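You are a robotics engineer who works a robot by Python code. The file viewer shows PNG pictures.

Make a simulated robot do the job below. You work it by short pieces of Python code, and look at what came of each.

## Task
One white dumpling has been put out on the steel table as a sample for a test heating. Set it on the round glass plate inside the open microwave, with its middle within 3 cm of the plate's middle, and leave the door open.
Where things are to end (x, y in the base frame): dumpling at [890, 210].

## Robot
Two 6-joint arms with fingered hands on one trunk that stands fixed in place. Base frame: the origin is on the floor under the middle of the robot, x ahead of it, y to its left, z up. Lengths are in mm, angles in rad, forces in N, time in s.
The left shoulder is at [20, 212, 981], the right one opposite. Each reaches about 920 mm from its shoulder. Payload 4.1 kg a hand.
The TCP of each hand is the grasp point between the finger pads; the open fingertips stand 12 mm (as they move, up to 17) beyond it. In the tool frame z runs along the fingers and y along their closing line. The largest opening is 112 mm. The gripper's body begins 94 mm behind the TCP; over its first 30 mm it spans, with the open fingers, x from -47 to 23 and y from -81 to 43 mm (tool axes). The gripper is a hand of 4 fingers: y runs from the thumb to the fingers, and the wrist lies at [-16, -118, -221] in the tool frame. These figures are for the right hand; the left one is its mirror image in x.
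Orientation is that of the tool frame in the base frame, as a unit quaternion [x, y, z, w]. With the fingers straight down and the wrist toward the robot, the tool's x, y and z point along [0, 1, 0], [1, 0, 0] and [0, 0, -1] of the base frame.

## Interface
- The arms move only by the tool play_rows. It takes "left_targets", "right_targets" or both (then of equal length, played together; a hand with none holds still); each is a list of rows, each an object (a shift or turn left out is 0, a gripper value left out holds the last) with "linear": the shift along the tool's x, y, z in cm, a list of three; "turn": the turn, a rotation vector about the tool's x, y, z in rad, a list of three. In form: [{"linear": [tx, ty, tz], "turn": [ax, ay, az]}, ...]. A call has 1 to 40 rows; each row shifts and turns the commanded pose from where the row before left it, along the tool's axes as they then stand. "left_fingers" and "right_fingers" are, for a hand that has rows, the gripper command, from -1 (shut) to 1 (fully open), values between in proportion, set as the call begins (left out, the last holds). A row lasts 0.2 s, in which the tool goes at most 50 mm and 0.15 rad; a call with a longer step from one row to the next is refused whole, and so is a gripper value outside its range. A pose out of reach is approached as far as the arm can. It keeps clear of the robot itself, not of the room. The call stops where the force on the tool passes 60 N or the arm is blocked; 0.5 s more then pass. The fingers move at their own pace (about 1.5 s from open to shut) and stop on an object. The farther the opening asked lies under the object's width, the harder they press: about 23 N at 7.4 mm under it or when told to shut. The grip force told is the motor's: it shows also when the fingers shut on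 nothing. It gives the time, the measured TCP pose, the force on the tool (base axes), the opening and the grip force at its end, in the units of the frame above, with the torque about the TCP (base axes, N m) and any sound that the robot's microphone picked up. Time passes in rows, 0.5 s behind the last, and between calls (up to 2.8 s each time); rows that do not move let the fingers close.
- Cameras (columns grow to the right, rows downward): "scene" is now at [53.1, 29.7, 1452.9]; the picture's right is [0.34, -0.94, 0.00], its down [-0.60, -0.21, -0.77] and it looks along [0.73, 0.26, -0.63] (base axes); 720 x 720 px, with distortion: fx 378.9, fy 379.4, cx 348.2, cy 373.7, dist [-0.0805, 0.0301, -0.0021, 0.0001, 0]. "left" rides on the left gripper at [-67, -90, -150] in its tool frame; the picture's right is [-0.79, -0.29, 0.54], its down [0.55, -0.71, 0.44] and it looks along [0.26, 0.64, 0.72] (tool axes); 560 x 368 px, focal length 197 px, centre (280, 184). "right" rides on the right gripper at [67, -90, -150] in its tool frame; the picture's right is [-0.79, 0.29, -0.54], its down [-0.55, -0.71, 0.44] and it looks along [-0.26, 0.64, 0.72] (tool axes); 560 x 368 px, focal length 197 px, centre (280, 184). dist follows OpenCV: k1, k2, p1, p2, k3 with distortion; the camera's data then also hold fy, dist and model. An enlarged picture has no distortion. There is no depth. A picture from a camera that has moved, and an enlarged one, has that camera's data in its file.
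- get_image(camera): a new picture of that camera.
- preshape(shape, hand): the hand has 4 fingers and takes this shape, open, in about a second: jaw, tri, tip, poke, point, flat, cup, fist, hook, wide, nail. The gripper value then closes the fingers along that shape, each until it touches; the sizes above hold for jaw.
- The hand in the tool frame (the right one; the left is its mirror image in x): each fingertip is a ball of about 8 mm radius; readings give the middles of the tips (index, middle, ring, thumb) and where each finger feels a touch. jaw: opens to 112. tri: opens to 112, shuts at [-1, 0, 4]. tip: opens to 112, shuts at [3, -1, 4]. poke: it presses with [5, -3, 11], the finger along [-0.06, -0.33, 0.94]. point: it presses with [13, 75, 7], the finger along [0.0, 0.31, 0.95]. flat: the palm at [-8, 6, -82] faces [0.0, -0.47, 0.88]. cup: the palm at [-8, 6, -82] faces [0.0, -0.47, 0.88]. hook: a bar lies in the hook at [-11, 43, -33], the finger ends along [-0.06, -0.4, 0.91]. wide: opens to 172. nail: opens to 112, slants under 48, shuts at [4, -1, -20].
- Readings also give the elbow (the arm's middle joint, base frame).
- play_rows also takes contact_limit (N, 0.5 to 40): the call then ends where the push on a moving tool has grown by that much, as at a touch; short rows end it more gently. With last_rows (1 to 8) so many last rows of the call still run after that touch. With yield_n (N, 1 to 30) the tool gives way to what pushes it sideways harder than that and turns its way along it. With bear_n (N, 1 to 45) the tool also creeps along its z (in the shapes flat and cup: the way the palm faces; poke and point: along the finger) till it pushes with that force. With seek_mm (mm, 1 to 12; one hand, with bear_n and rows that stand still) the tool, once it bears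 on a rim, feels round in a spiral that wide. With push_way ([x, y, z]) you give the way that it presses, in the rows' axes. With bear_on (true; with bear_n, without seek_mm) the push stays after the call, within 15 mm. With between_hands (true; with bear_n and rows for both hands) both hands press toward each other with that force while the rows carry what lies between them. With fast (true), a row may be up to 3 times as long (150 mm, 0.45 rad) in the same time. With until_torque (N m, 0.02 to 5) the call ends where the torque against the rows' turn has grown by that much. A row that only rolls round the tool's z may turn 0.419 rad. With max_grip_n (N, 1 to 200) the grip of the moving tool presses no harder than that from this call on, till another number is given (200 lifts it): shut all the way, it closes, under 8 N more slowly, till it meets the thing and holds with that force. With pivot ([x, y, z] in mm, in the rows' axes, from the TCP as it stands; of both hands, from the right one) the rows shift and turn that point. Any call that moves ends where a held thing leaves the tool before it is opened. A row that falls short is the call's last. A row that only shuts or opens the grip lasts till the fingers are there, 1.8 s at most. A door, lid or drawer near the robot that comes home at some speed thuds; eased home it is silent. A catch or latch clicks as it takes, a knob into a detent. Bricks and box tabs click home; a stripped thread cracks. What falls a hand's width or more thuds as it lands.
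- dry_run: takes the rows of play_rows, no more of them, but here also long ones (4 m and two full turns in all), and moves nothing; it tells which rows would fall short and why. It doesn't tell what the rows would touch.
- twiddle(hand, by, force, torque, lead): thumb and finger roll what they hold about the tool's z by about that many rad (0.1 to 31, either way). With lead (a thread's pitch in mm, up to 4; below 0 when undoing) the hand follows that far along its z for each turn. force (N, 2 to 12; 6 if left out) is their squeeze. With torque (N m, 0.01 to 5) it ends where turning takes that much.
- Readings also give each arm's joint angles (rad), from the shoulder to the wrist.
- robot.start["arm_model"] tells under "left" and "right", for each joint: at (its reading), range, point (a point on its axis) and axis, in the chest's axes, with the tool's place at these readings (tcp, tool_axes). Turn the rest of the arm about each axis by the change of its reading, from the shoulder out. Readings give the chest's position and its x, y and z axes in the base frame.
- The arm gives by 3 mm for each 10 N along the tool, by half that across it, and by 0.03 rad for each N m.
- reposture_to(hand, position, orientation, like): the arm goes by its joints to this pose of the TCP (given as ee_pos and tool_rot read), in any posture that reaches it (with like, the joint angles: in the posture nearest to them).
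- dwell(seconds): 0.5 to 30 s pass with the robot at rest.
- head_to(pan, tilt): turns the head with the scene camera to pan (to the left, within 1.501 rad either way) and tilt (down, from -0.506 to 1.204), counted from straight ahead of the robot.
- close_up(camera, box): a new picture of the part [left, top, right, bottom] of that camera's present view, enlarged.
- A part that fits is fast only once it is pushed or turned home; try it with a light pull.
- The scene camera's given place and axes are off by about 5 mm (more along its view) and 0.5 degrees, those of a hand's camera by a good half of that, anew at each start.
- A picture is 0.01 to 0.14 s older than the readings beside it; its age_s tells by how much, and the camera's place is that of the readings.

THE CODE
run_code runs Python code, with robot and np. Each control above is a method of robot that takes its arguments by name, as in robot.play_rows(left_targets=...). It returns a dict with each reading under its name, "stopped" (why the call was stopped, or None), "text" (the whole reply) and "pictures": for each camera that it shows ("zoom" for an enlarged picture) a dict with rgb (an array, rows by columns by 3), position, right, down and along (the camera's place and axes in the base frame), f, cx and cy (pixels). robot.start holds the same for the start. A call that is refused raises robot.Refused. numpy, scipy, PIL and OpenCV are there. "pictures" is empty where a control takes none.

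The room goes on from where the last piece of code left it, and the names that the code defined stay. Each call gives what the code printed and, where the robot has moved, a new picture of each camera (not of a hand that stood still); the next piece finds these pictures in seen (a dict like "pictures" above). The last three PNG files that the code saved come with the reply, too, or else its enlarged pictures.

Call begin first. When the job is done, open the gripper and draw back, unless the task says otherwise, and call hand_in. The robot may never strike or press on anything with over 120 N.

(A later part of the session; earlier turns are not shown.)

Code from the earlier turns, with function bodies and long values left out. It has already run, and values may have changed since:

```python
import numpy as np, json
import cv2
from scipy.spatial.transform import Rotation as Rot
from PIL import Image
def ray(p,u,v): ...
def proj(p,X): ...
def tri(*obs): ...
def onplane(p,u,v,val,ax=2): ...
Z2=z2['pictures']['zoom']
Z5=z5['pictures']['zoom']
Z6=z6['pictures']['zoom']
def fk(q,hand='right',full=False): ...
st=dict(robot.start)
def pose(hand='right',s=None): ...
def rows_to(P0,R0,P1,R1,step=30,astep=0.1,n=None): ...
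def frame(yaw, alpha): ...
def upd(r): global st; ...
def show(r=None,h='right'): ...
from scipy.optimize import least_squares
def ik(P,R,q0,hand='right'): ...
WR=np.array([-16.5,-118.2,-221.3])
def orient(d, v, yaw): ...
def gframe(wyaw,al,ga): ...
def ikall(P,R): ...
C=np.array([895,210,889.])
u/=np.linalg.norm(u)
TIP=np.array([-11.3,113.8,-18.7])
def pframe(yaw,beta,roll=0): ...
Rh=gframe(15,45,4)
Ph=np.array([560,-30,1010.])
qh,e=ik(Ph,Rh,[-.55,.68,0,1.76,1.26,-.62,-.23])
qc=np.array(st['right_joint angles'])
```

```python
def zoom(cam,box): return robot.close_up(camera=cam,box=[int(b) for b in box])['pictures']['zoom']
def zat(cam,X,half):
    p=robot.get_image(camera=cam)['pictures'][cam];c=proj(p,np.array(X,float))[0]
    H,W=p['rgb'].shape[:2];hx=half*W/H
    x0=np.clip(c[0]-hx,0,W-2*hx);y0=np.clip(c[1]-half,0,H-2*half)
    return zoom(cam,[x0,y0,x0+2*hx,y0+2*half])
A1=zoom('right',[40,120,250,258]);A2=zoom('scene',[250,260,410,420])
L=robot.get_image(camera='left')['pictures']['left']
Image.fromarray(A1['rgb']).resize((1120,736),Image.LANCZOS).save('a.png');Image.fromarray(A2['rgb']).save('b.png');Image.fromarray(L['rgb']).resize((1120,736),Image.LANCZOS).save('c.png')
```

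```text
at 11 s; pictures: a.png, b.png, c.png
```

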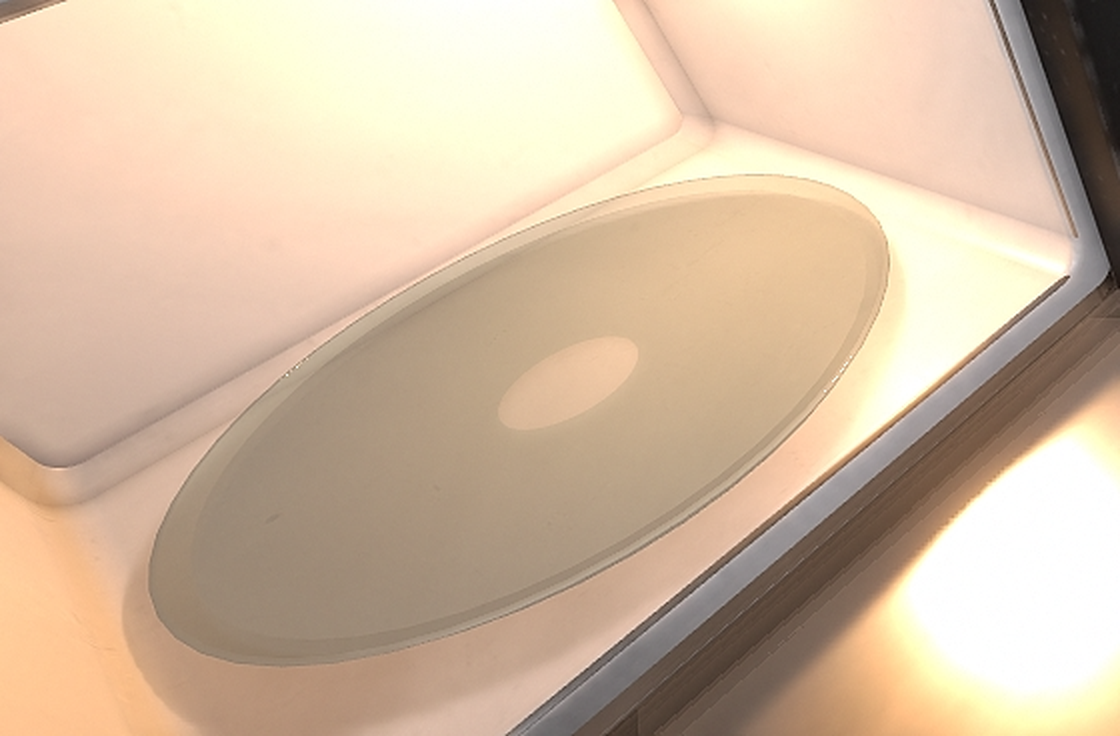

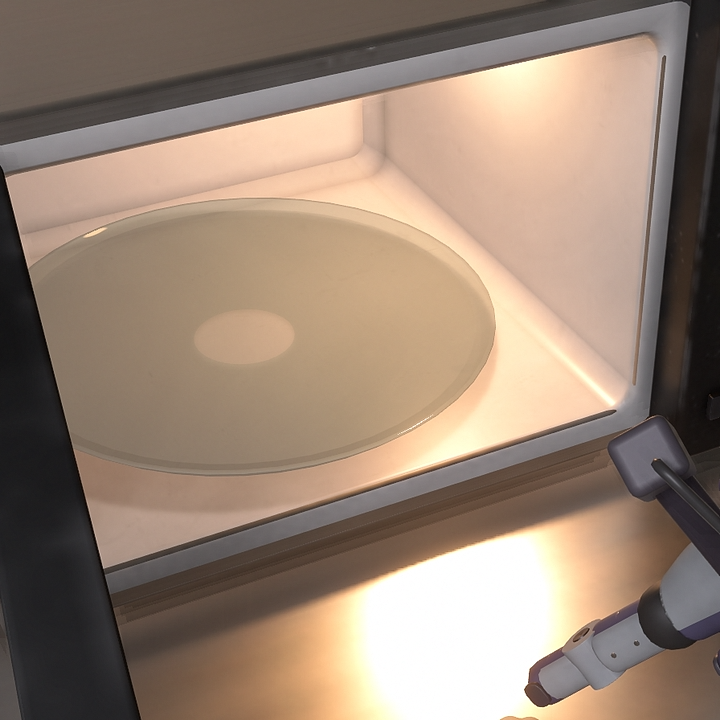

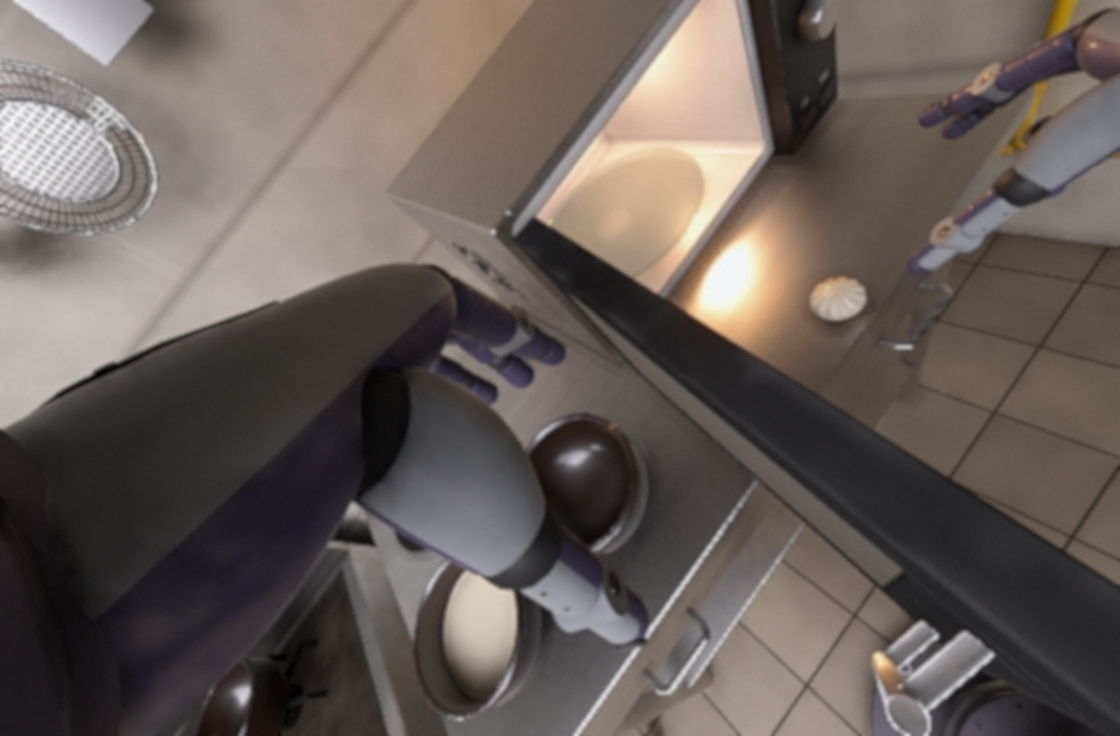

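```python
rimA1=[(149,590),(200,652),(280,665),(450,637),(650,540),(800,422),(889,255),(850,195),(760,174),(600,204),(450,261),(300,363),(200,467)]
rimZ6=[(236,75),(290,39),(454,165),(420,195),(310,161)]
rimA2=[(30,266),(130,213),(250,197),(400,223),(495,320),(450,403),(350,455),(220,475),(100,457)]
def circ(p,pts,z):
    X=np.array([onplane(p,a,b,z) for a,b in pts])[:,:2]
    s=least_squares(lambda c:np.linalg.norm(X-c[:2],axis=1)-c[2],[890,210,150]);return s.x,np.abs(s.fun).max()
for z in (890,895,900,905,910):
    print(z,circ(A1,[(a/2-.25,b/2-.25) for a,b in rimA1],z),circ(Z6,rimZ6,z),circ(A2,rimA2,z))
print('hub',tri((A1,568/2,383/2),(Z6,360,122)),tri((A1,568/2,383/2),(Z6,360,122),(A2,244,336),(Z5,219,208)))
def move(P,R=None,fingers=None,step=25,astep=0.08,n=None,tail=0,quiet=False,**kw):
    global CP,CR
    R=CR if R is None else R;P=np.array(P,float)
    rows=rows_to(CP,CR,P,R,step,astep,n)+[{'linear':[0,0,0]}]*tail
    a=dict(right_targets=rows,**kw)
    if fingers is not None:a['right_fingers']=fingers
    r=upd(robot.play_rows(**a))
    p,T=pose()
    if r['stopped'] or np.linalg.norm(p-P)>3: CP,CR=p,T;print('!!',r['stopped'],p-P)
    else: CP,CR=P,R
    if not quiet: show()
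    return r
CP,CR=Ph.copy(),Rh.copy()
r=move([570,5,930])
```

```text
890 (array([910.27, 216.84, 154.34]), np.float64(3.967639811402279)) (array([909.59, 214.06, 152.15]), np.float64(3.195608044440206)) (array([924.35, 220.47, 156.14]), np.float64(3.016035452528172))
895 (array([901.51, 212.48, 151.45]), np.float64(3.852772491687176)) (array([903.1 , 209.97, 150.13]), np.float64(3.1448738811992882)) (array([916.64, 218.56, 154.76]), np.float64(2.9879766921676776))
900 (array([892.78, 208.12, 148.55]), np.float64(3.797646317202066)) (array([896.62, 205.89, 148.12]), np.float64(3.0824324492878645)) (array([908.97, 216.68, 153.35]), np.float64(2.9388496854498953))
905 (array([884.04, 203.75, 145.65]), np.float64(3.776743389889674)) (array([890.11, 201.8 , 146.12]), np.float64(3.0437346771968237)) (array([901.27, 214.79, 151.97]), np.float64(2.9499438559313944))
910 (array([875.32, 199.4 , 142.74]), np.float64(3.6419494022649417)) (array([883.64, 197.72, 144.14]), np.float64(2.9987820652293067)) (array([893.6 , 212.9 , 150.59]), np.float64(2.8788271939848755))
hub (array([911.1, 217.9, 876.5]), [np.float64(0.6), np.float64(0.6)]) (array([900., 211., 888.]), [np.float64(4.0), np.float64(2.7), np.float64(5.7), np.float64(2.3)])
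t 12.1 stop None P [569.3, 4.9, 930.4] F [0.3, 0.0, -1.1] gap 110.2 gf 0.1 q [-0.557, 0.654, 0.0, 1.922, 1.105, -0.672, -0.024] elbow [238.0, -179.7, 1282.7]
at 12 s; pictures: scene, right
```

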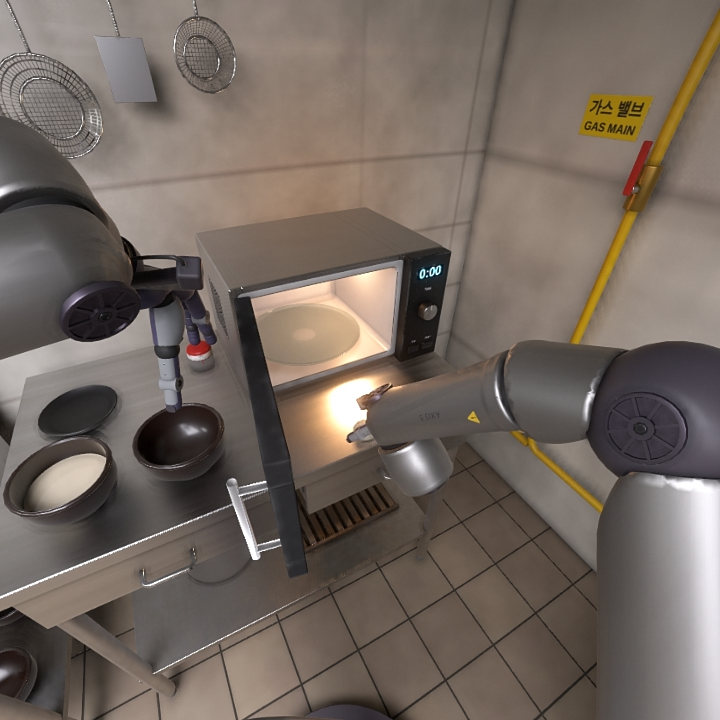

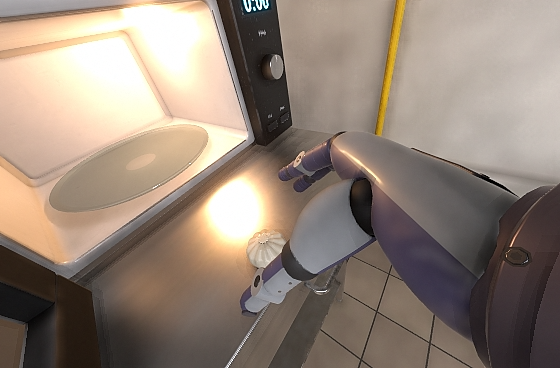

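```python
B1=zoom('right',[205,200,325,279]);B1p=zoom('right',[35,105,225,230])
r=move([555,-12,895],tail=1)
B2=zat('right',[598,22,864],35);B2p=zat('right',[895,210,895],62)
def up(p,s=2): return cv2.resize(p['rgb'],None,fx=s,fy=s,interpolation=cv2.INTER_CUBIC)
Image.fromarray(np.hstack([B1['rgb'],B2['rgb']])).save('a.png');Image.fromarray(up(B1p)).save('b.png');Image.fromarray(up(B2p)).save('c.png')
```

```text
t 13.1 stop None P [554.5, -9.9, 895.9] F [0.8, 0.0, -0.4] gap 110.2 gf 0.1 q [-0.541, 0.696, 0.0, 2.049, 0.922, -0.756, 0.201] elbow [248.5, -173.5, 1272.7]
at 13 s; pictures: scene, right, a.png, b.png, c.png
```

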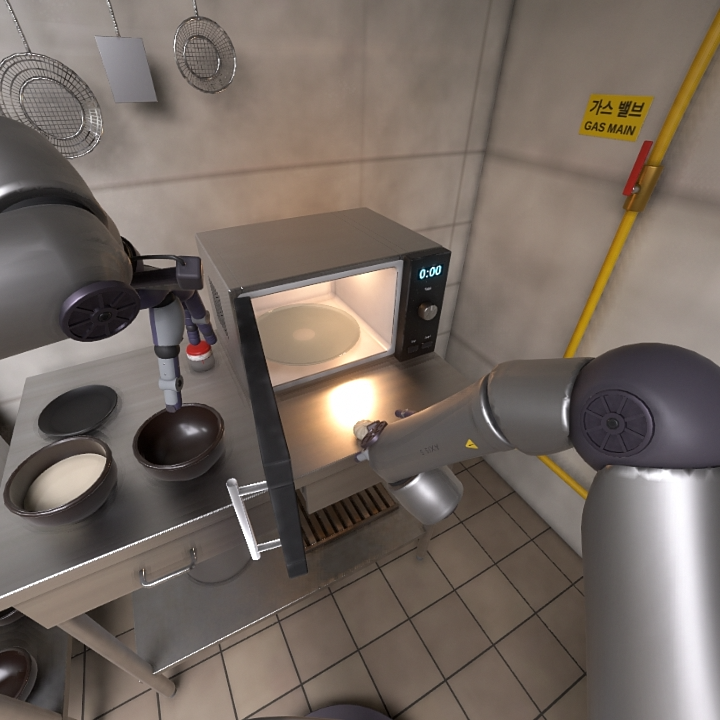

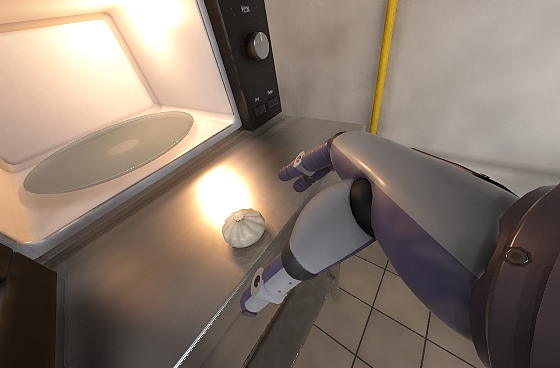

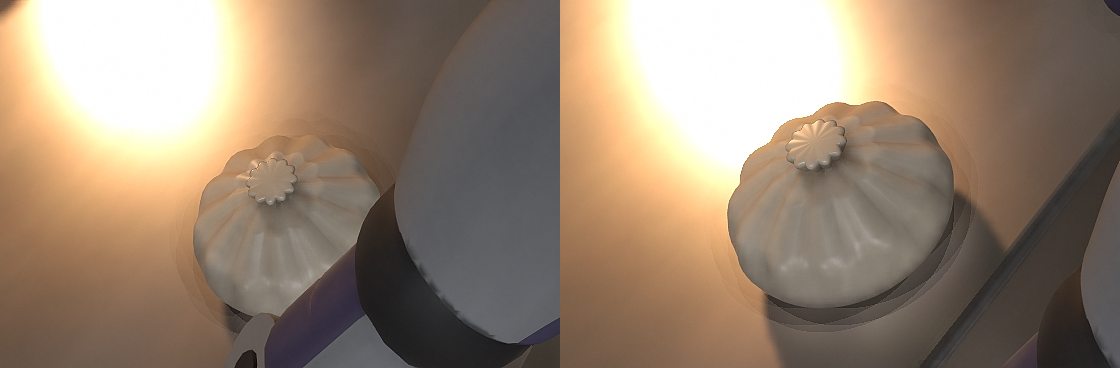

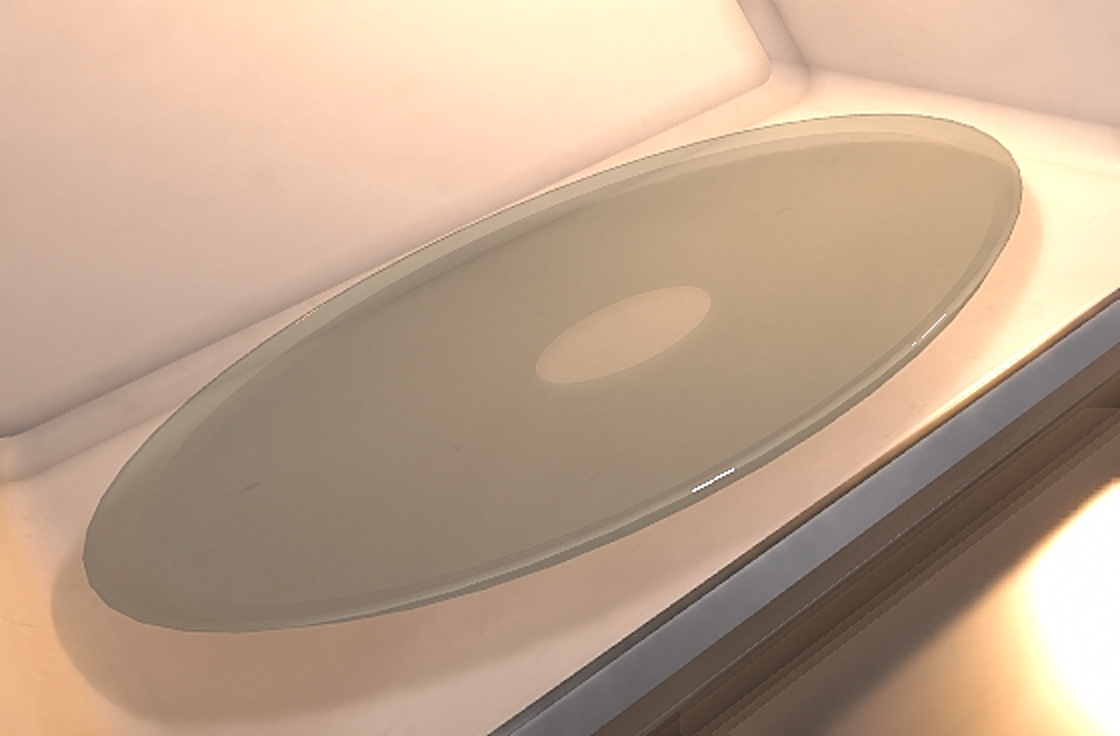

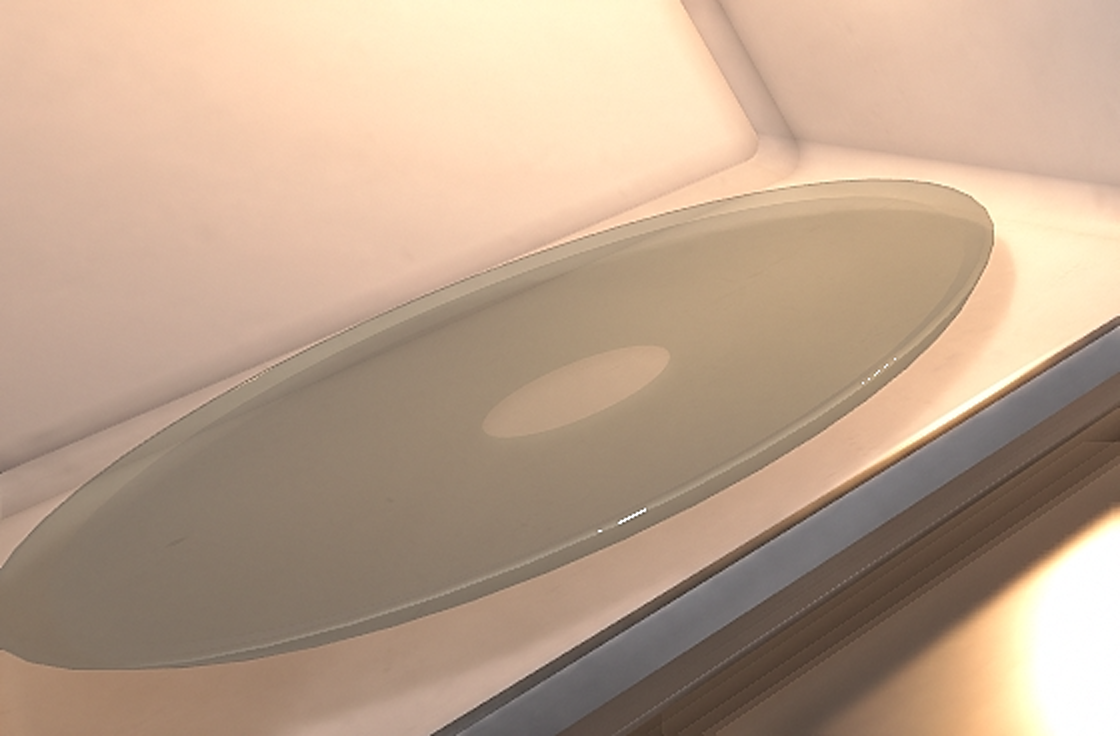

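```python
print('knob',tri((B1,272,180),(B2,816-560,145),(Z6,307,322)))
print('knob all',tri((B1,272,180),(B2,816-560,145),(Z6,307,322),(Z2,369,286),(Z5,427,270)))
print('hub',tri((A1,284,191.5),(Z6,360,122),(B1p,623/2,334/2),(B2p,576/2,391/2)))
print('hub2',tri((A1,284,191.5),(Z6,360,122),(B1p,623/2,334/2),(B2p,576/2,391/2),(Z5,219,208)))
out=[(728,212),(738,258),(765,292),(822,307),(880,297),(930,258),(953,200),(943,152),(748,157),(880,102)]
for z in (858,861,864):
    print(z,circ(B2,[(a-560,b) for a,b in out[:7]],z) if 0 else least_squares(lambda c:np.linalg.norm(np.array([onplane(B2,a-560,b,z) for a,b in out[:7]])[:,:2]-c[:2],axis=1)-c[2],[598,22,26]).x)
o1,d1=ray(B2,728-560,212);o2,d2=ray(B2,953-560,195);print('width',np.arccos(d1@d2)*np.linalg.norm(o1-[597,22,862]))
print('scene width',226/3325.8*(np.array([597,22,862])-Z2['position'])@Z2['along'])
print(pose()[1]-CR)
```

```text
knob (array([602.4,  22.7, 872.7]), [np.float64(0.5), np.float64(1.6), np.float64(2.1)])
knob all (array([598.2,  22.3, 879.5]), [np.float64(0.7), np.float64(1.4), np.float64(3.5), np.float64(4.2), np.float64(2.2)])
hub (array([901.3, 213.3, 883.5]), [np.float64(0.7), np.float64(1.8), np.float64(0.9), np.float64(1.6)])
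hub2 (array([898.8, 211.2, 885.9]), [np.float64(1.6), np.float64(1.4), np.float64(2.3), np.float64(1.8), np.float64(4.3)])
858 [597.99  23.14  26.41]
861 [595.38  22.82  25.96]
864 [592.7   22.49  25.52]
width 49.07490081369494
scene width 52.21531575560767
[[ 0.  0. -0.]
 [-0. -0.  0.]
 [ 0. -0.  0.]]
at 13 s; pictures: none, as the robot has not moved
```

```python
D=np.array([597.5,22.5,860.])
Rg=gframe(15,54,3)
hdir=Rg[:,2].copy();hdir[2]=0;hdir/=np.linalg.norm(hdir)
Pg=D-3*hdir
print(ik(np.r_[Pg[:2],868],Rg,st['right_joint angles']),ik(np.r_[Pg[:2],915],Rg,st['right_joint angles']))
r=move([570,0,920],Rg,fingers=0.45,tail=2)
r=move(np.r_[Pg[:2],897],tail=2)
def tips():
    p,T=pose();return p+np.array(st['right_fingertips'])@T.T
print(st['right_fingertips']);print(tips())
G1=zat('right',D,60);G2=zat('left',D,40)
Image.fromarray(np.hstack([G1['rgb'],G2['rgb']])).save('a.png')
```

```text
(array([-0.5 ,  0.81,  0.  ,  1.73,  1.25, -0.59, -0.32]), np.float64(1.3585157168561772e-13)) (array([-0.5 ,  0.72,  0.  ,  1.69,  1.46, -0.56, -0.56]), np.float64(2.689591423655755e-13))
t 14.6 stop None P [568.6, -0.7, 920.8] F [-0.7, -0.6, 0.2] gap 77.0 gf 0.0 q [-0.506, 0.648, 0.0, 1.817, 1.377, -0.578, -0.466] elbow [240.3, -188.5, 1277.3]
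t 15.5 stop None P [594.5, 20.1, 896.3] F [-0.3, -0.1, 0.0] gap 80.4 gf 0.1 q [-0.499, 0.756, 0.0, 1.712, 1.37, -0.572, -0.463] elbow [268.6, -171.9, 1258.2]
[[10.0, 48.3, 3.5], [-11.1, 48.6, 4.7], [-26.9, -21.1, -45.6], [0.5, -48.6, 3.0]]
[[640.14   1.96 902.03]
 [631.95 -12.27 888.73]
 [549.11  -8.   916.26]
 [555.38  48.69 891.44]]
at 16 s; pictures: scene, right, a.png
```

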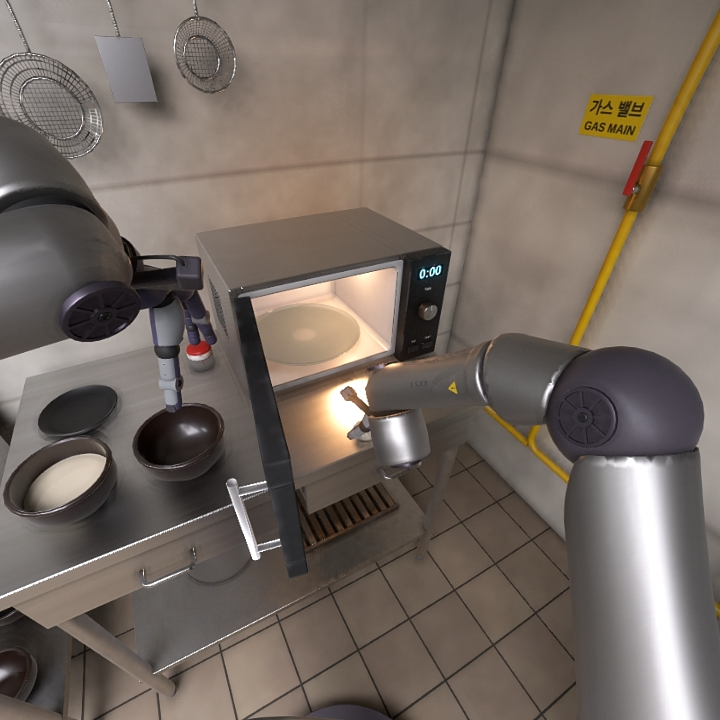

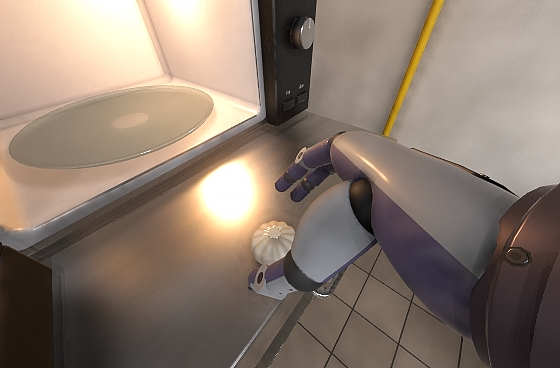

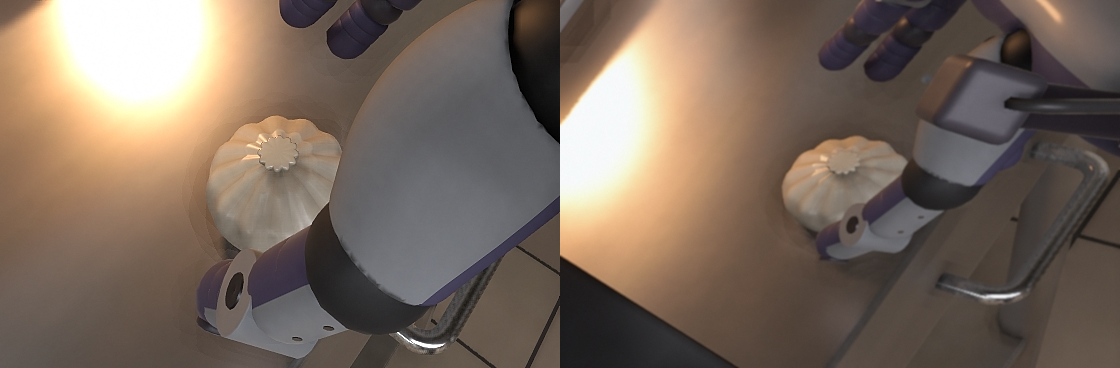

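```python
print(tri((G1,278,153),(G2,845-560,160)), tri((G1,278,153),(B2,256,145),(B1,272,180),(G2,845-560,160)))
print(onplane(G1,278,153,878))
t=tips()
for p_ in (G1,G2): print(proj(p_,t))
r=move(np.r_[Pg[:2],876],step=10,contact_limit=3)
r=move(np.r_[Pg[:2],860],step=1.5,contact_limit=2)
print(r['text']);print(tips())
```

```text
(array([589.8,  24.7, 893.7]), [np.float64(0.2), np.float64(0.2)]) (array([595.8,  22.6, 882.6]), [np.float64(1.0), np.float64(1.4), np.float64(0.3), np.float64(1.4)])
[599.6  22.6 878. ]
[[301.05   3.99]
 [345.56  37.05]
 [456.3  210.32]
 [223.84 297.82]]
[[274.04  55.32]
 [316.89  67.73]
 [428.58 152.71]
 [271.84 240.74]]
t 16.9 stop None P [595.8, 20.4, 874.9] F [0.5, 0.3, -0.1] gap 80.4 gf 0.0 q [-0.501, 0.796, 0.0, 1.73, 1.281, -0.588, -0.358] elbow [275.2, -161.1, 1248.7]
!! stopped in row 9 (right hand): the force on the tool changed by as much as was asked; the commanded pose now lies on the row's line, as far along as the tool got [0.53 1.08 6.5 ]
t 19.1 stop stopped in row 9 (right hand): the force on the tool changed by as much as was asked; the commanded pose now lies on the row's line, as far along as the tool got P [596.2, 21.2, 866.5] F [0.2, 0.2, 1.0] gap 80.4 gf 0.1 q [-0.497, 0.815, 0.0, 1.738, 1.239, -0.597, -0.309] elbow [281.0, -158.9, 1242.1]
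clock: 19.1
left_ee_pos: [400.2, 235.2, 1165.4]
left_tool_rot: [0.651, 0.759, 0.0, 0.002]
left_contact_force: [0.2, -0.6, 0.2]
left_ft_torque: [0.01, -0.03, 0.0]
left_finger_gap: 111.4
left_finger_force: 0.1
left_shape: jaw
left_fingertips: [[-11.4, 62.2, 4.4], [11.4, 64.1, 3.6], [34.3, 64.3, -0.5], [0.4, -63.9, 1.8]]
left_joint angles: [-0.583, -0.124, 0.0, 1.92, -0.782, 1.101, 0.899]
left_elbow: [11.6, 346.9, 1327.7]
right_ee_pos: [596.2, 21.2, 866.5]
right_tool_rot: [0.834, 0.457, 0.285, -0.122]
right_contact_force: [0.2, 0.2, 1.0]
right_ft_torque: [-0.06, -0.04, -0.02]
right_finger_gap: 80.4
right_finger_force: 0.1
right_shape: tri
right_fingertips: [[10.0, 48.3, 3.5], [-11.1, 48.6, 4.7], [-26.9, -21.1, -45.6], [0.5, -48.6, 3.0]]
right_touch: [-, [-16.0, 51.1, 12.9], -, -]
right_joint angles: [-0.497, 0.815, 0.0, 1.738, 1.239, -0.597, -0.309]
right_elbow: [281.0, -158.9, 1242.1]
right joints allow a turn about the tool's z of: [1.745, -3.491]
chest position: [0.3, -0.1, 980.4]
chest axes: [[1.0, 0.0, 0.0], [0.0, 1.0, 0.0], [0.0, 0.0, 1.0]]
head pan, tilt: [0.099, 0.681]
stopped in row 9 (right hand): the force on the tool changed by as much as was asked; the commanded pose now lies on the row's line, as far along as the tool got
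[[641.83   3.05 872.29]
 [633.65 -11.17 858.96]
 [550.77  -6.91 886.36]
 [557.1   49.8  861.6 ]]
at 19 s; pictures: scene, right
```

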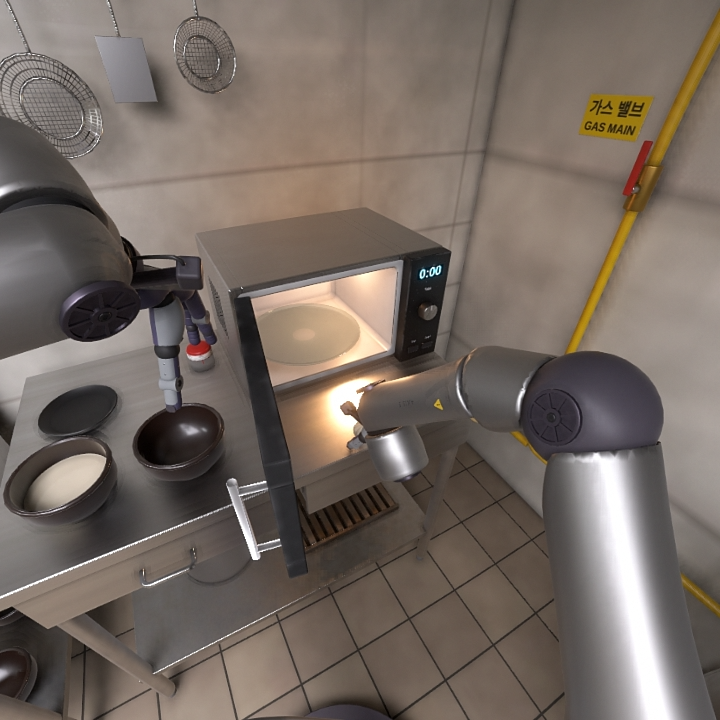

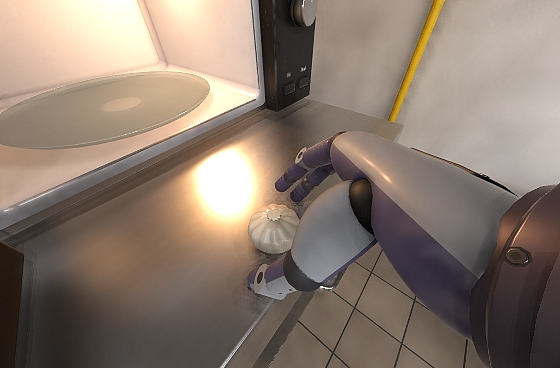

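```python
CR=Rg
r=move([596,20.8,868.5],Rg,n=1,tail=1)
r=move(CP,fingers=0.12,n=3)
print(tips(),st.get('right_touch'))
G1=zat('right',D,50)
r=move(CP,fingers=-1,n=10,max_grip_n=4)
print(tips(),r.get('right_touch'),r['right_fingertips'])
G3=zat('right',D,50);G2=zat('left',D,30)
Image.fromarray(np.hstack([G1['rgb'],G3['rgb'],G2['rgb']])).save('a.png')
```

```text
t 19.5 stop None P [595.4, 20.5, 869.3] F [-1.0, -0.3, 0.5] gap 80.4 gf 0.1 q [-0.499, 0.81, 0.0, 1.74, 1.244, -0.595, -0.314] elbow [280.2, -158.2, 1248.7]
t 20.9 stop None P [595.4, 20.6, 869.2] F [0.5, -0.4, -0.2] gap 62.1 gf 0.1 q [-0.499, 0.81, 0.0, 1.74, 1.246, -0.595, -0.314] elbow [278.3, -160.1, 1244.8]
[[633.14   7.85 874.03]
 [624.08  -6.47 861.63]
 [550.05  -7.56 889.15]
 [563.45  44.58 864.  ]] [None, [-16.0, 51.1, 12.9], None, None]
t 24.3 stop None P [595.5, 20.6, 869.3] F [0.6, 0.2, 0.6] gap 34.7 gf 3.0 q [-0.499, 0.81, 0.0, 1.74, 1.246, -0.595, -0.314] elbow [277.9, -161.2, 1246.3]
[[620.87  14.88 871.86]
 [610.62   2.48 860.76]
 [544.82 -11.34 897.1 ]
 [572.76  37.8  865.97]] [[5.6, 17.2, 3.8], [-10.1, 16.6, 6.5], None, [0.9, -21.0, 5.9]] [[8.2, 24.4, 4.5], [-11.2, 22.1, 4.0], [-27.1, -22.9, -55.7], [0.4, -28.6, 2.4]]
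at 24 s; pictures: scene, right, a.png
```

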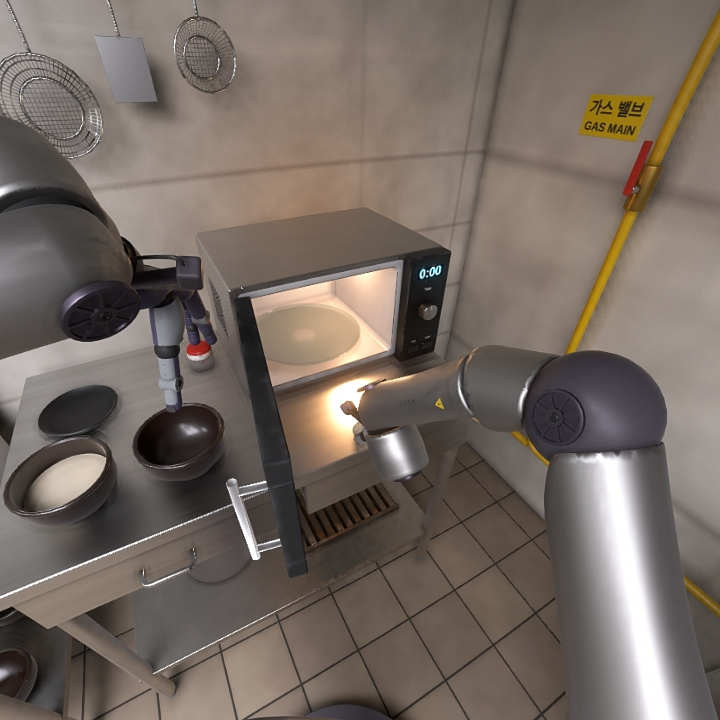

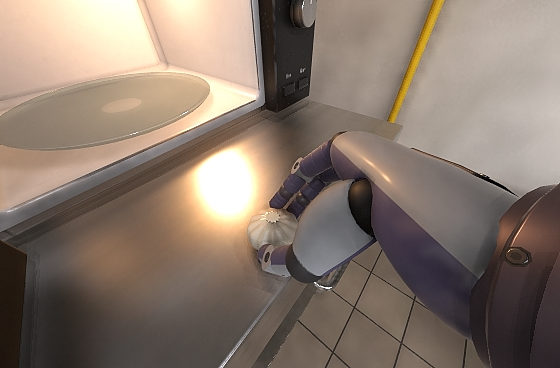

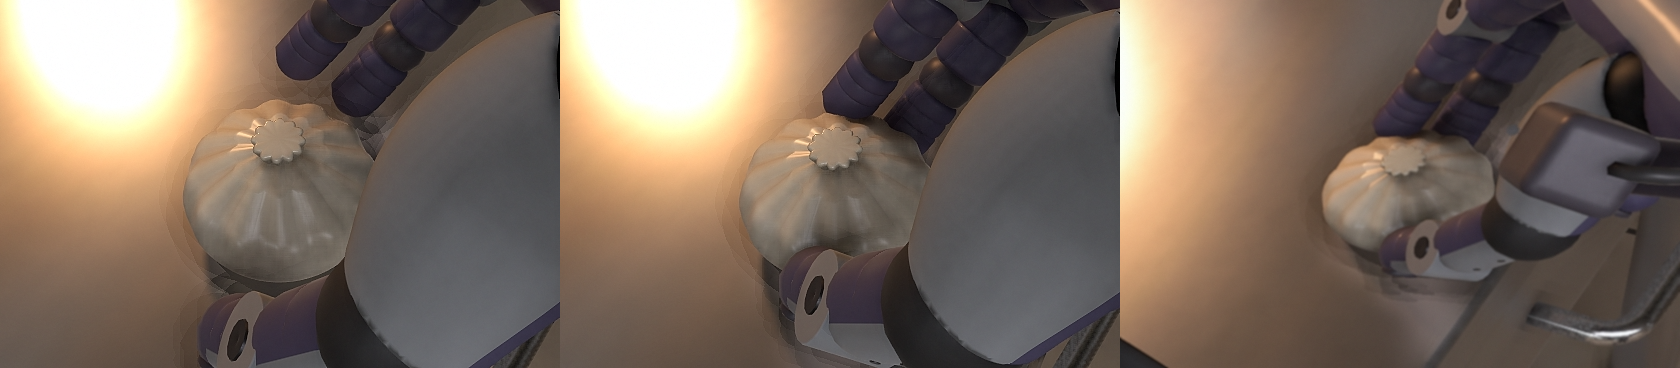

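```python
r=move(CP+[0,0,15],step=3,tail=2)
print(r.get('right_touch'),r['right_fingertips'])
G4=zat('right',D+[0,0,15],50);G2=zat('left',D+[0,0,10],30)
Image.fromarray(np.hstack([G4['rgb'],G2['rgb']])).save('a.png')
```

```text
t 25.9 stop None P [596.3, 20.6, 883.5] F [-0.4, -0.4, -0.2] gap 30.2 gf 2.8 q [-0.501, 0.78, 0.0, 1.724, 1.312, -0.583, -0.393] elbow [272.3, -163.3, 1252.7]
[[5.3, 15.8, 4.5], [-10.2, 15.3, 6.6], None, [1.7, -19.1, 5.4]] [[7.6, 21.3, 4.3], [-10.9, 20.6, 4.1], [-27.1, -22.9, -55.7], [-0.4, -25.6, 3.0]]
at 26 s; pictures: scene, right, a.png
```

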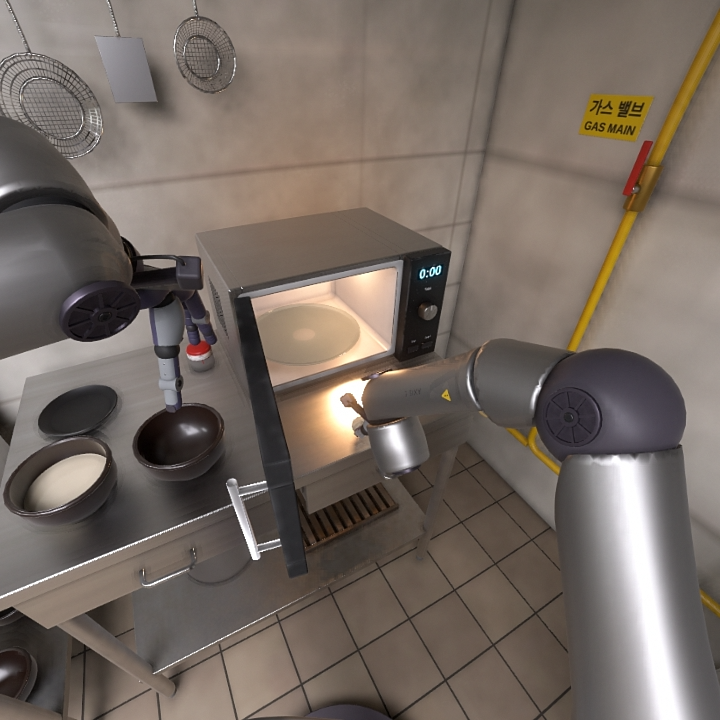

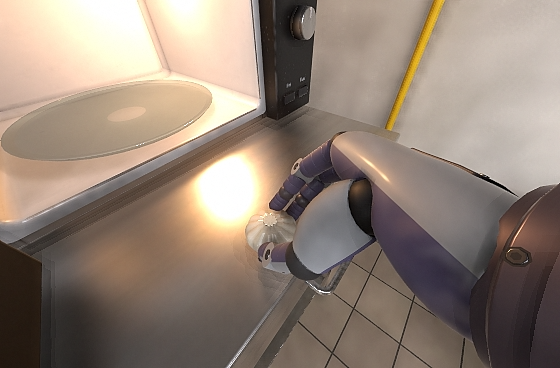

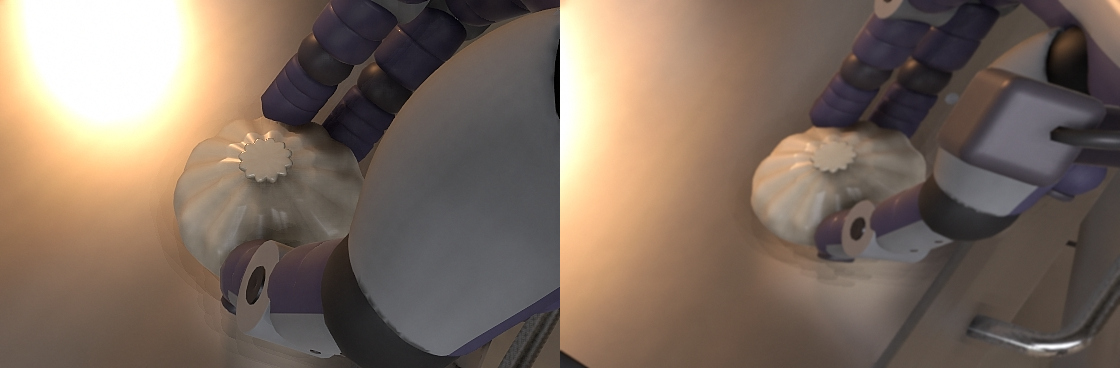

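```python
r=move(CP,n=2,max_grip_n=2)
print(r.get('right_touch'),r['right_fingertips'])
r=move(CP,n=3)
print(r.get('right_touch'),r['right_fingertips']);print(r['text'][-400:])
G5=zat('right',D+[0,0,15],50);G2=zat('left',D+[0,0,10],30)
Image.fromarray(np.hstack([G5['rgb'],G2['rgb']])).save('a.png')
```

```text
t 26.6 stop None P [596.2, 20.6, 883.4] F [0.7, -0.6, -0.6] gap 27.3 gf 1.9 q [-0.501, 0.78, 0.0, 1.724, 1.311, -0.583, -0.393] elbow [272.3, -163.3, 1252.7]
[[6.7, 16.3, 4.6], [-10.2, 14.6, 7.8], None, [1.6, -18.7, 5.6]] [[8.2, 20.9, 4.6], [-10.9, 20.6, 4.1], [-26.6, -23.1, -54.8], [0.0, -25.9, 4.0]]
t 27.4 stop None P [596.2, 20.6, 883.4] F [-0.4, 0.3, 0.1] gap 28.1 gf 2.1 q [-0.501, 0.78, 0.0, 1.724, 1.311, -0.583, -0.393] elbow [272.3, -163.3, 1252.7]
[[4.8, 15.0, 4.2], [-10.6, 14.8, 6.9], None, [-0.3, -19.1, 6.1]] [[8.2, 20.9, 4.6], [-10.9, 20.6, 4.1], [-26.7, -23.4, -53.1], [-0.7, -26.7, 4.1]]
1], [-0.7, -26.7, 4.1]]
right_touch: [[4.8, 15.0, 4.2], [-10.6, 14.8, 6.9], -, [-0.3, -19.1, 6.1]]
right_joint angles: [-0.501, 0.78, 0.0, 1.724, 1.311, -0.583, -0.393]
right_elbow: [272.3, -163.3, 1252.7]
right joints allow a turn about the tool's z of: [1.745, -3.491]
chest position: [0.3, -0.1, 980.4]
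chest axes: [[1.0, 0.0, 0.0], [0.0, 1.0, 0.0], [0.0, 0.0, 1.0]]
head pan, tilt: [0.099, 0.681]
at 27 s; pictures: scene, a.png
```

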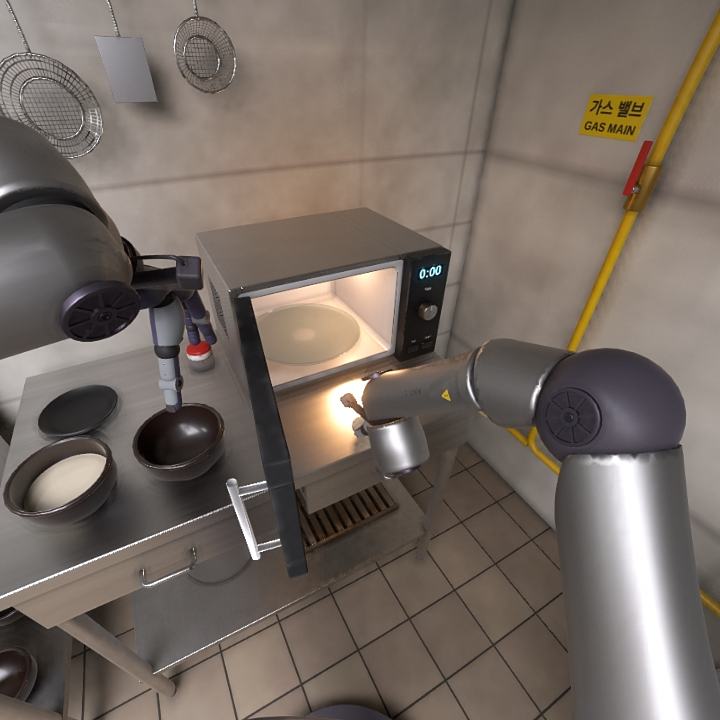

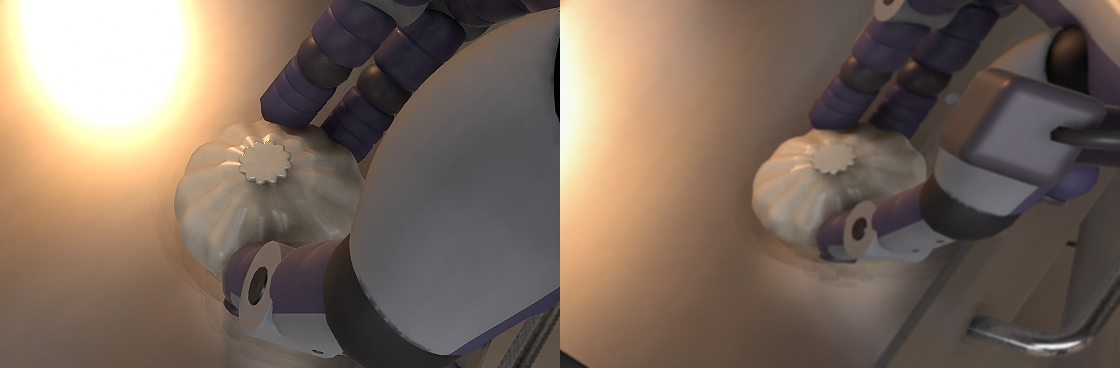

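```python
print('before',onplane(G3,834-560,147,597.5,0), 'now',onplane(G2,272,158,597.5,0),onplane(G5,265,161,597.5,0))
print(tri((G2,272,158),(G5,265,161)))
Sx=zat('scene',D+[0,0,15],30)
print(Sx['f'],Sx['cx'],Sx['cy'],proj(Sx,D+[0,0,19]),proj(Sx,D+[0,0,33]),proj(Sx,D-[0,0,10]))
```

```text
before [597.5  24.  877. ] now [597.5  25.2 888.9] [597.5  26.6 888.3]
(array([592.4,  27.6, 896.2]), [np.float64(0.3), np.float64(0.3)])
4511.9 134.6 -277.8 [[365.73 343.46]] [[368.37 286.89]] [[360.44 456.66]]
at 27 s; pictures: 080_zoom.png
```

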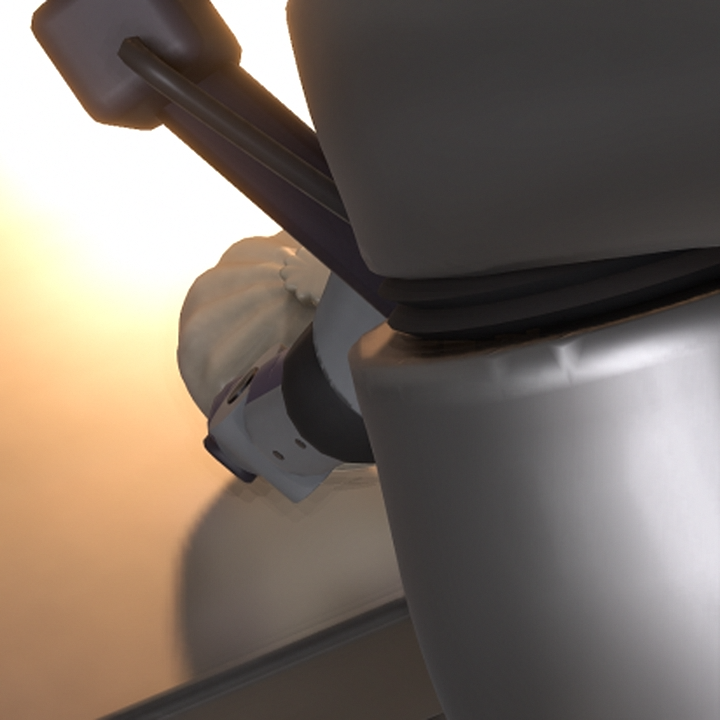

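```python
Rs=gframe(22,42,5)
q=np.array(st['right_joint angles'])
for P in ([600,25,945],[680,90,945],[740,137,942],[790,160,935],[800,165,930],[803,166,915]):
    q,e=ik(np.array(P,float),Rs,q);p,T,pts=fk(q,full=True);print(P,q,round(e,2),'cam',(p+T@[67,-90,-150]).round(),'wr',pts[5].round())
r=move([600,25,945],Rs,step=12,astep=0.04)
r=move([680,90,945],step=15,tail=1)
print(r.get('right_touch'),r['right_fingertips'])
G5=zat('right',CP,50)
Image.fromarray(G5['rgb']).save('a.png')
```

```text
[600, 25, 945] [-0.52  0.68  0.    1.83  0.97 -0.56  0.  ] 0.0 cam [ 478.   22. 1087.] wr [ 398.  -57. 1070.]
[680, 90, 945] [-0.5   0.89  0.    1.36  1.39 -0.44 -0.49] 0.0 cam [ 558.   87. 1087.] wr [ 478.    8. 1070.]
[740, 137, 942] [-0.47  1.1   0.    0.93  1.85 -0.42 -1.01] 0.0 cam [ 618.  134. 1084.] wr [ 538.   55. 1067.]
[790, 160, 935] [-0.42  1.33  0.    0.47  2.28 -0.49 -1.51] 0.0 cam [ 668.  157. 1077.] wr [ 588.   78. 1060.]
[800, 165, 930] [-0.41  1.43  0.    0.29  2.41 -0.55 -1.66] 0.0 cam [ 678.  162. 1072.] wr [ 598.   83. 1055.]
[803, 166, 915] [-0.4   1.48  0.    0.24  2.42 -0.55 -1.68] 0.0 cam [ 681.  163. 1057.] wr [ 601.   84. 1040.]
t 29.0 stop None P [599.1, 24.2, 945.2] F [-0.7, 0.0, -0.3] gap 30.2 gf 2.6 q [-0.522, 0.677, 0.0, 1.838, 0.96, -0.559, 0.014] elbow [243.7, -180.4, 1275.8]
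!! stopped in row 8 (right hand): the held thing left the tool; the commanded pose is now the measured one [-10.   -8.9  -1.1]
t 30.9 stop stopped in row 8 (right hand): the held thing left the tool; the commanded pose is now the measured one P [670.0, 81.1, 943.9] F [0.0, 0.0, 0.9] gap 20.0 gf 0.1 q [-0.503, 0.867, 0.0, 1.417, 1.321, -0.449, -0.412] elbow [289.2, -147.1, 1234.3]
None [[7.2, 14.9, 4.1], [-11.1, 15.6, 3.8], [-26.8, -21.6, -45.2], [-0.2, -19.6, 2.4]]
at 31 s; pictures: scene, right, a.png
```

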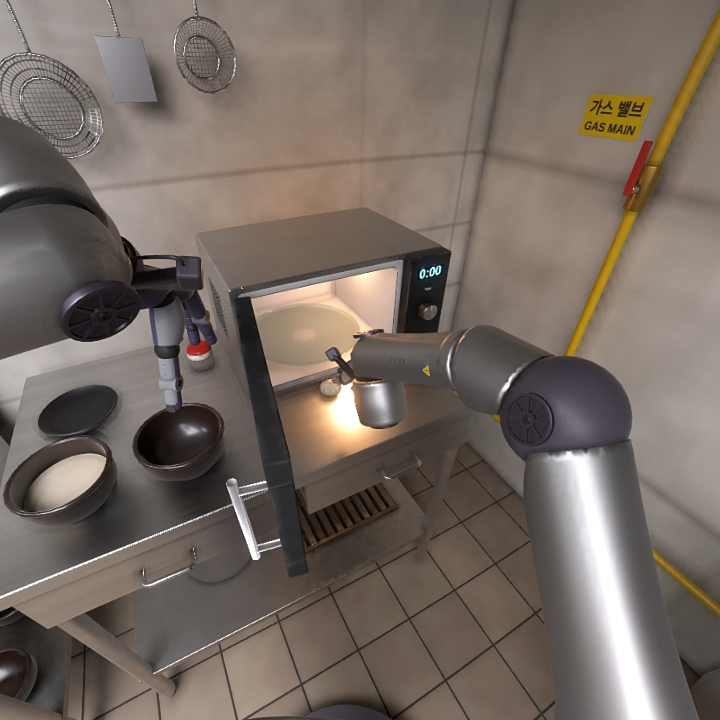

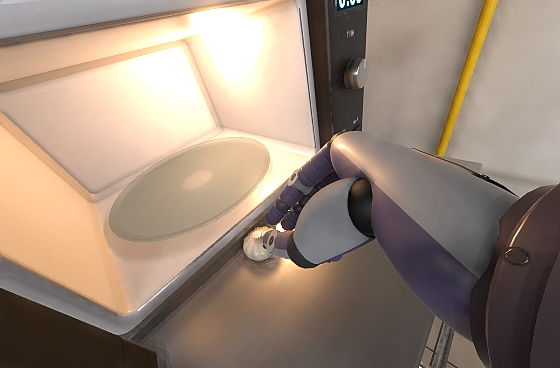

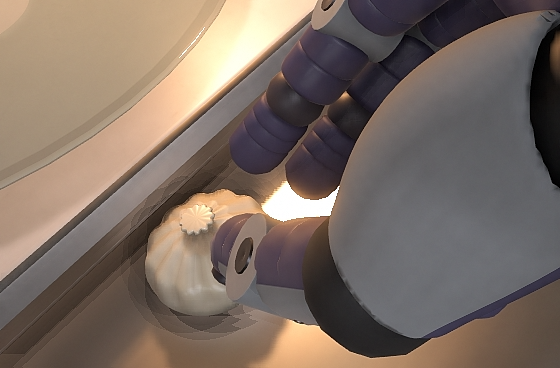

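```python
print(r['text'][-700:])
CR=Rs
H0=G5
r=move([650,85,925],Rs,fingers=0.6,step=10,tail=3)
p=robot.get_image(camera='scene')['pictures']['scene']
D2=onplane(p,329,388,861);print(D2)
H1=zat('right',D2,40);H2=zat('left',D2,25);H3=zat('scene',D2,30)
Image.fromarray(np.hstack([H1['rgb'],H2['rgb']])).save('a.png');Image.fromarray(H3['rgb']).save('b.png')
```

```text
ht_tool_rot: [0.788, 0.461, 0.374, -0.164]
right_contact_force: [0.0, 0.0, 0.9]
right_ft_torque: [0.01, 0.02, 0.01]
right_finger_gap: 20.0
right_finger_force: 0.1
right_shape: tri
right_fingertips: [[7.2, 14.9, 4.1], [-11.1, 15.6, 3.8], [-26.8, -21.6, -45.2], [-0.2, -19.6, 2.4]]
right_joint angles: [-0.503, 0.867, 0.0, 1.417, 1.321, -0.449, -0.412]
right_elbow: [289.2, -147.1, 1234.3]
right joints allow a turn about the tool's z of: [1.571, -2.793]
chest position: [0.2, -0.2, 980.4]
chest axes: [[1.0, 0.0, 0.0002], [0.0, 1.0, 0.0001], [-0.0002, -0.0001, 1.0]]
head pan, tilt: [0.099, 0.681]
stopped in row 8 (right hand): the held thing left the tool; the commanded pose is now the measured one
t 32.8 stop None P [651.6, 86.1, 927.0] F [-0.4, 0.4, 0.6] gap 91.8 gf 0.0 q [-0.538, 0.873, 0.0, 1.513, 1.171, -0.504, -0.216] elbow [285.4, -133.8, 1231.2]
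[727.  121.4 861. ]
at 33 s; pictures: scene, right, a.png, b.png
```

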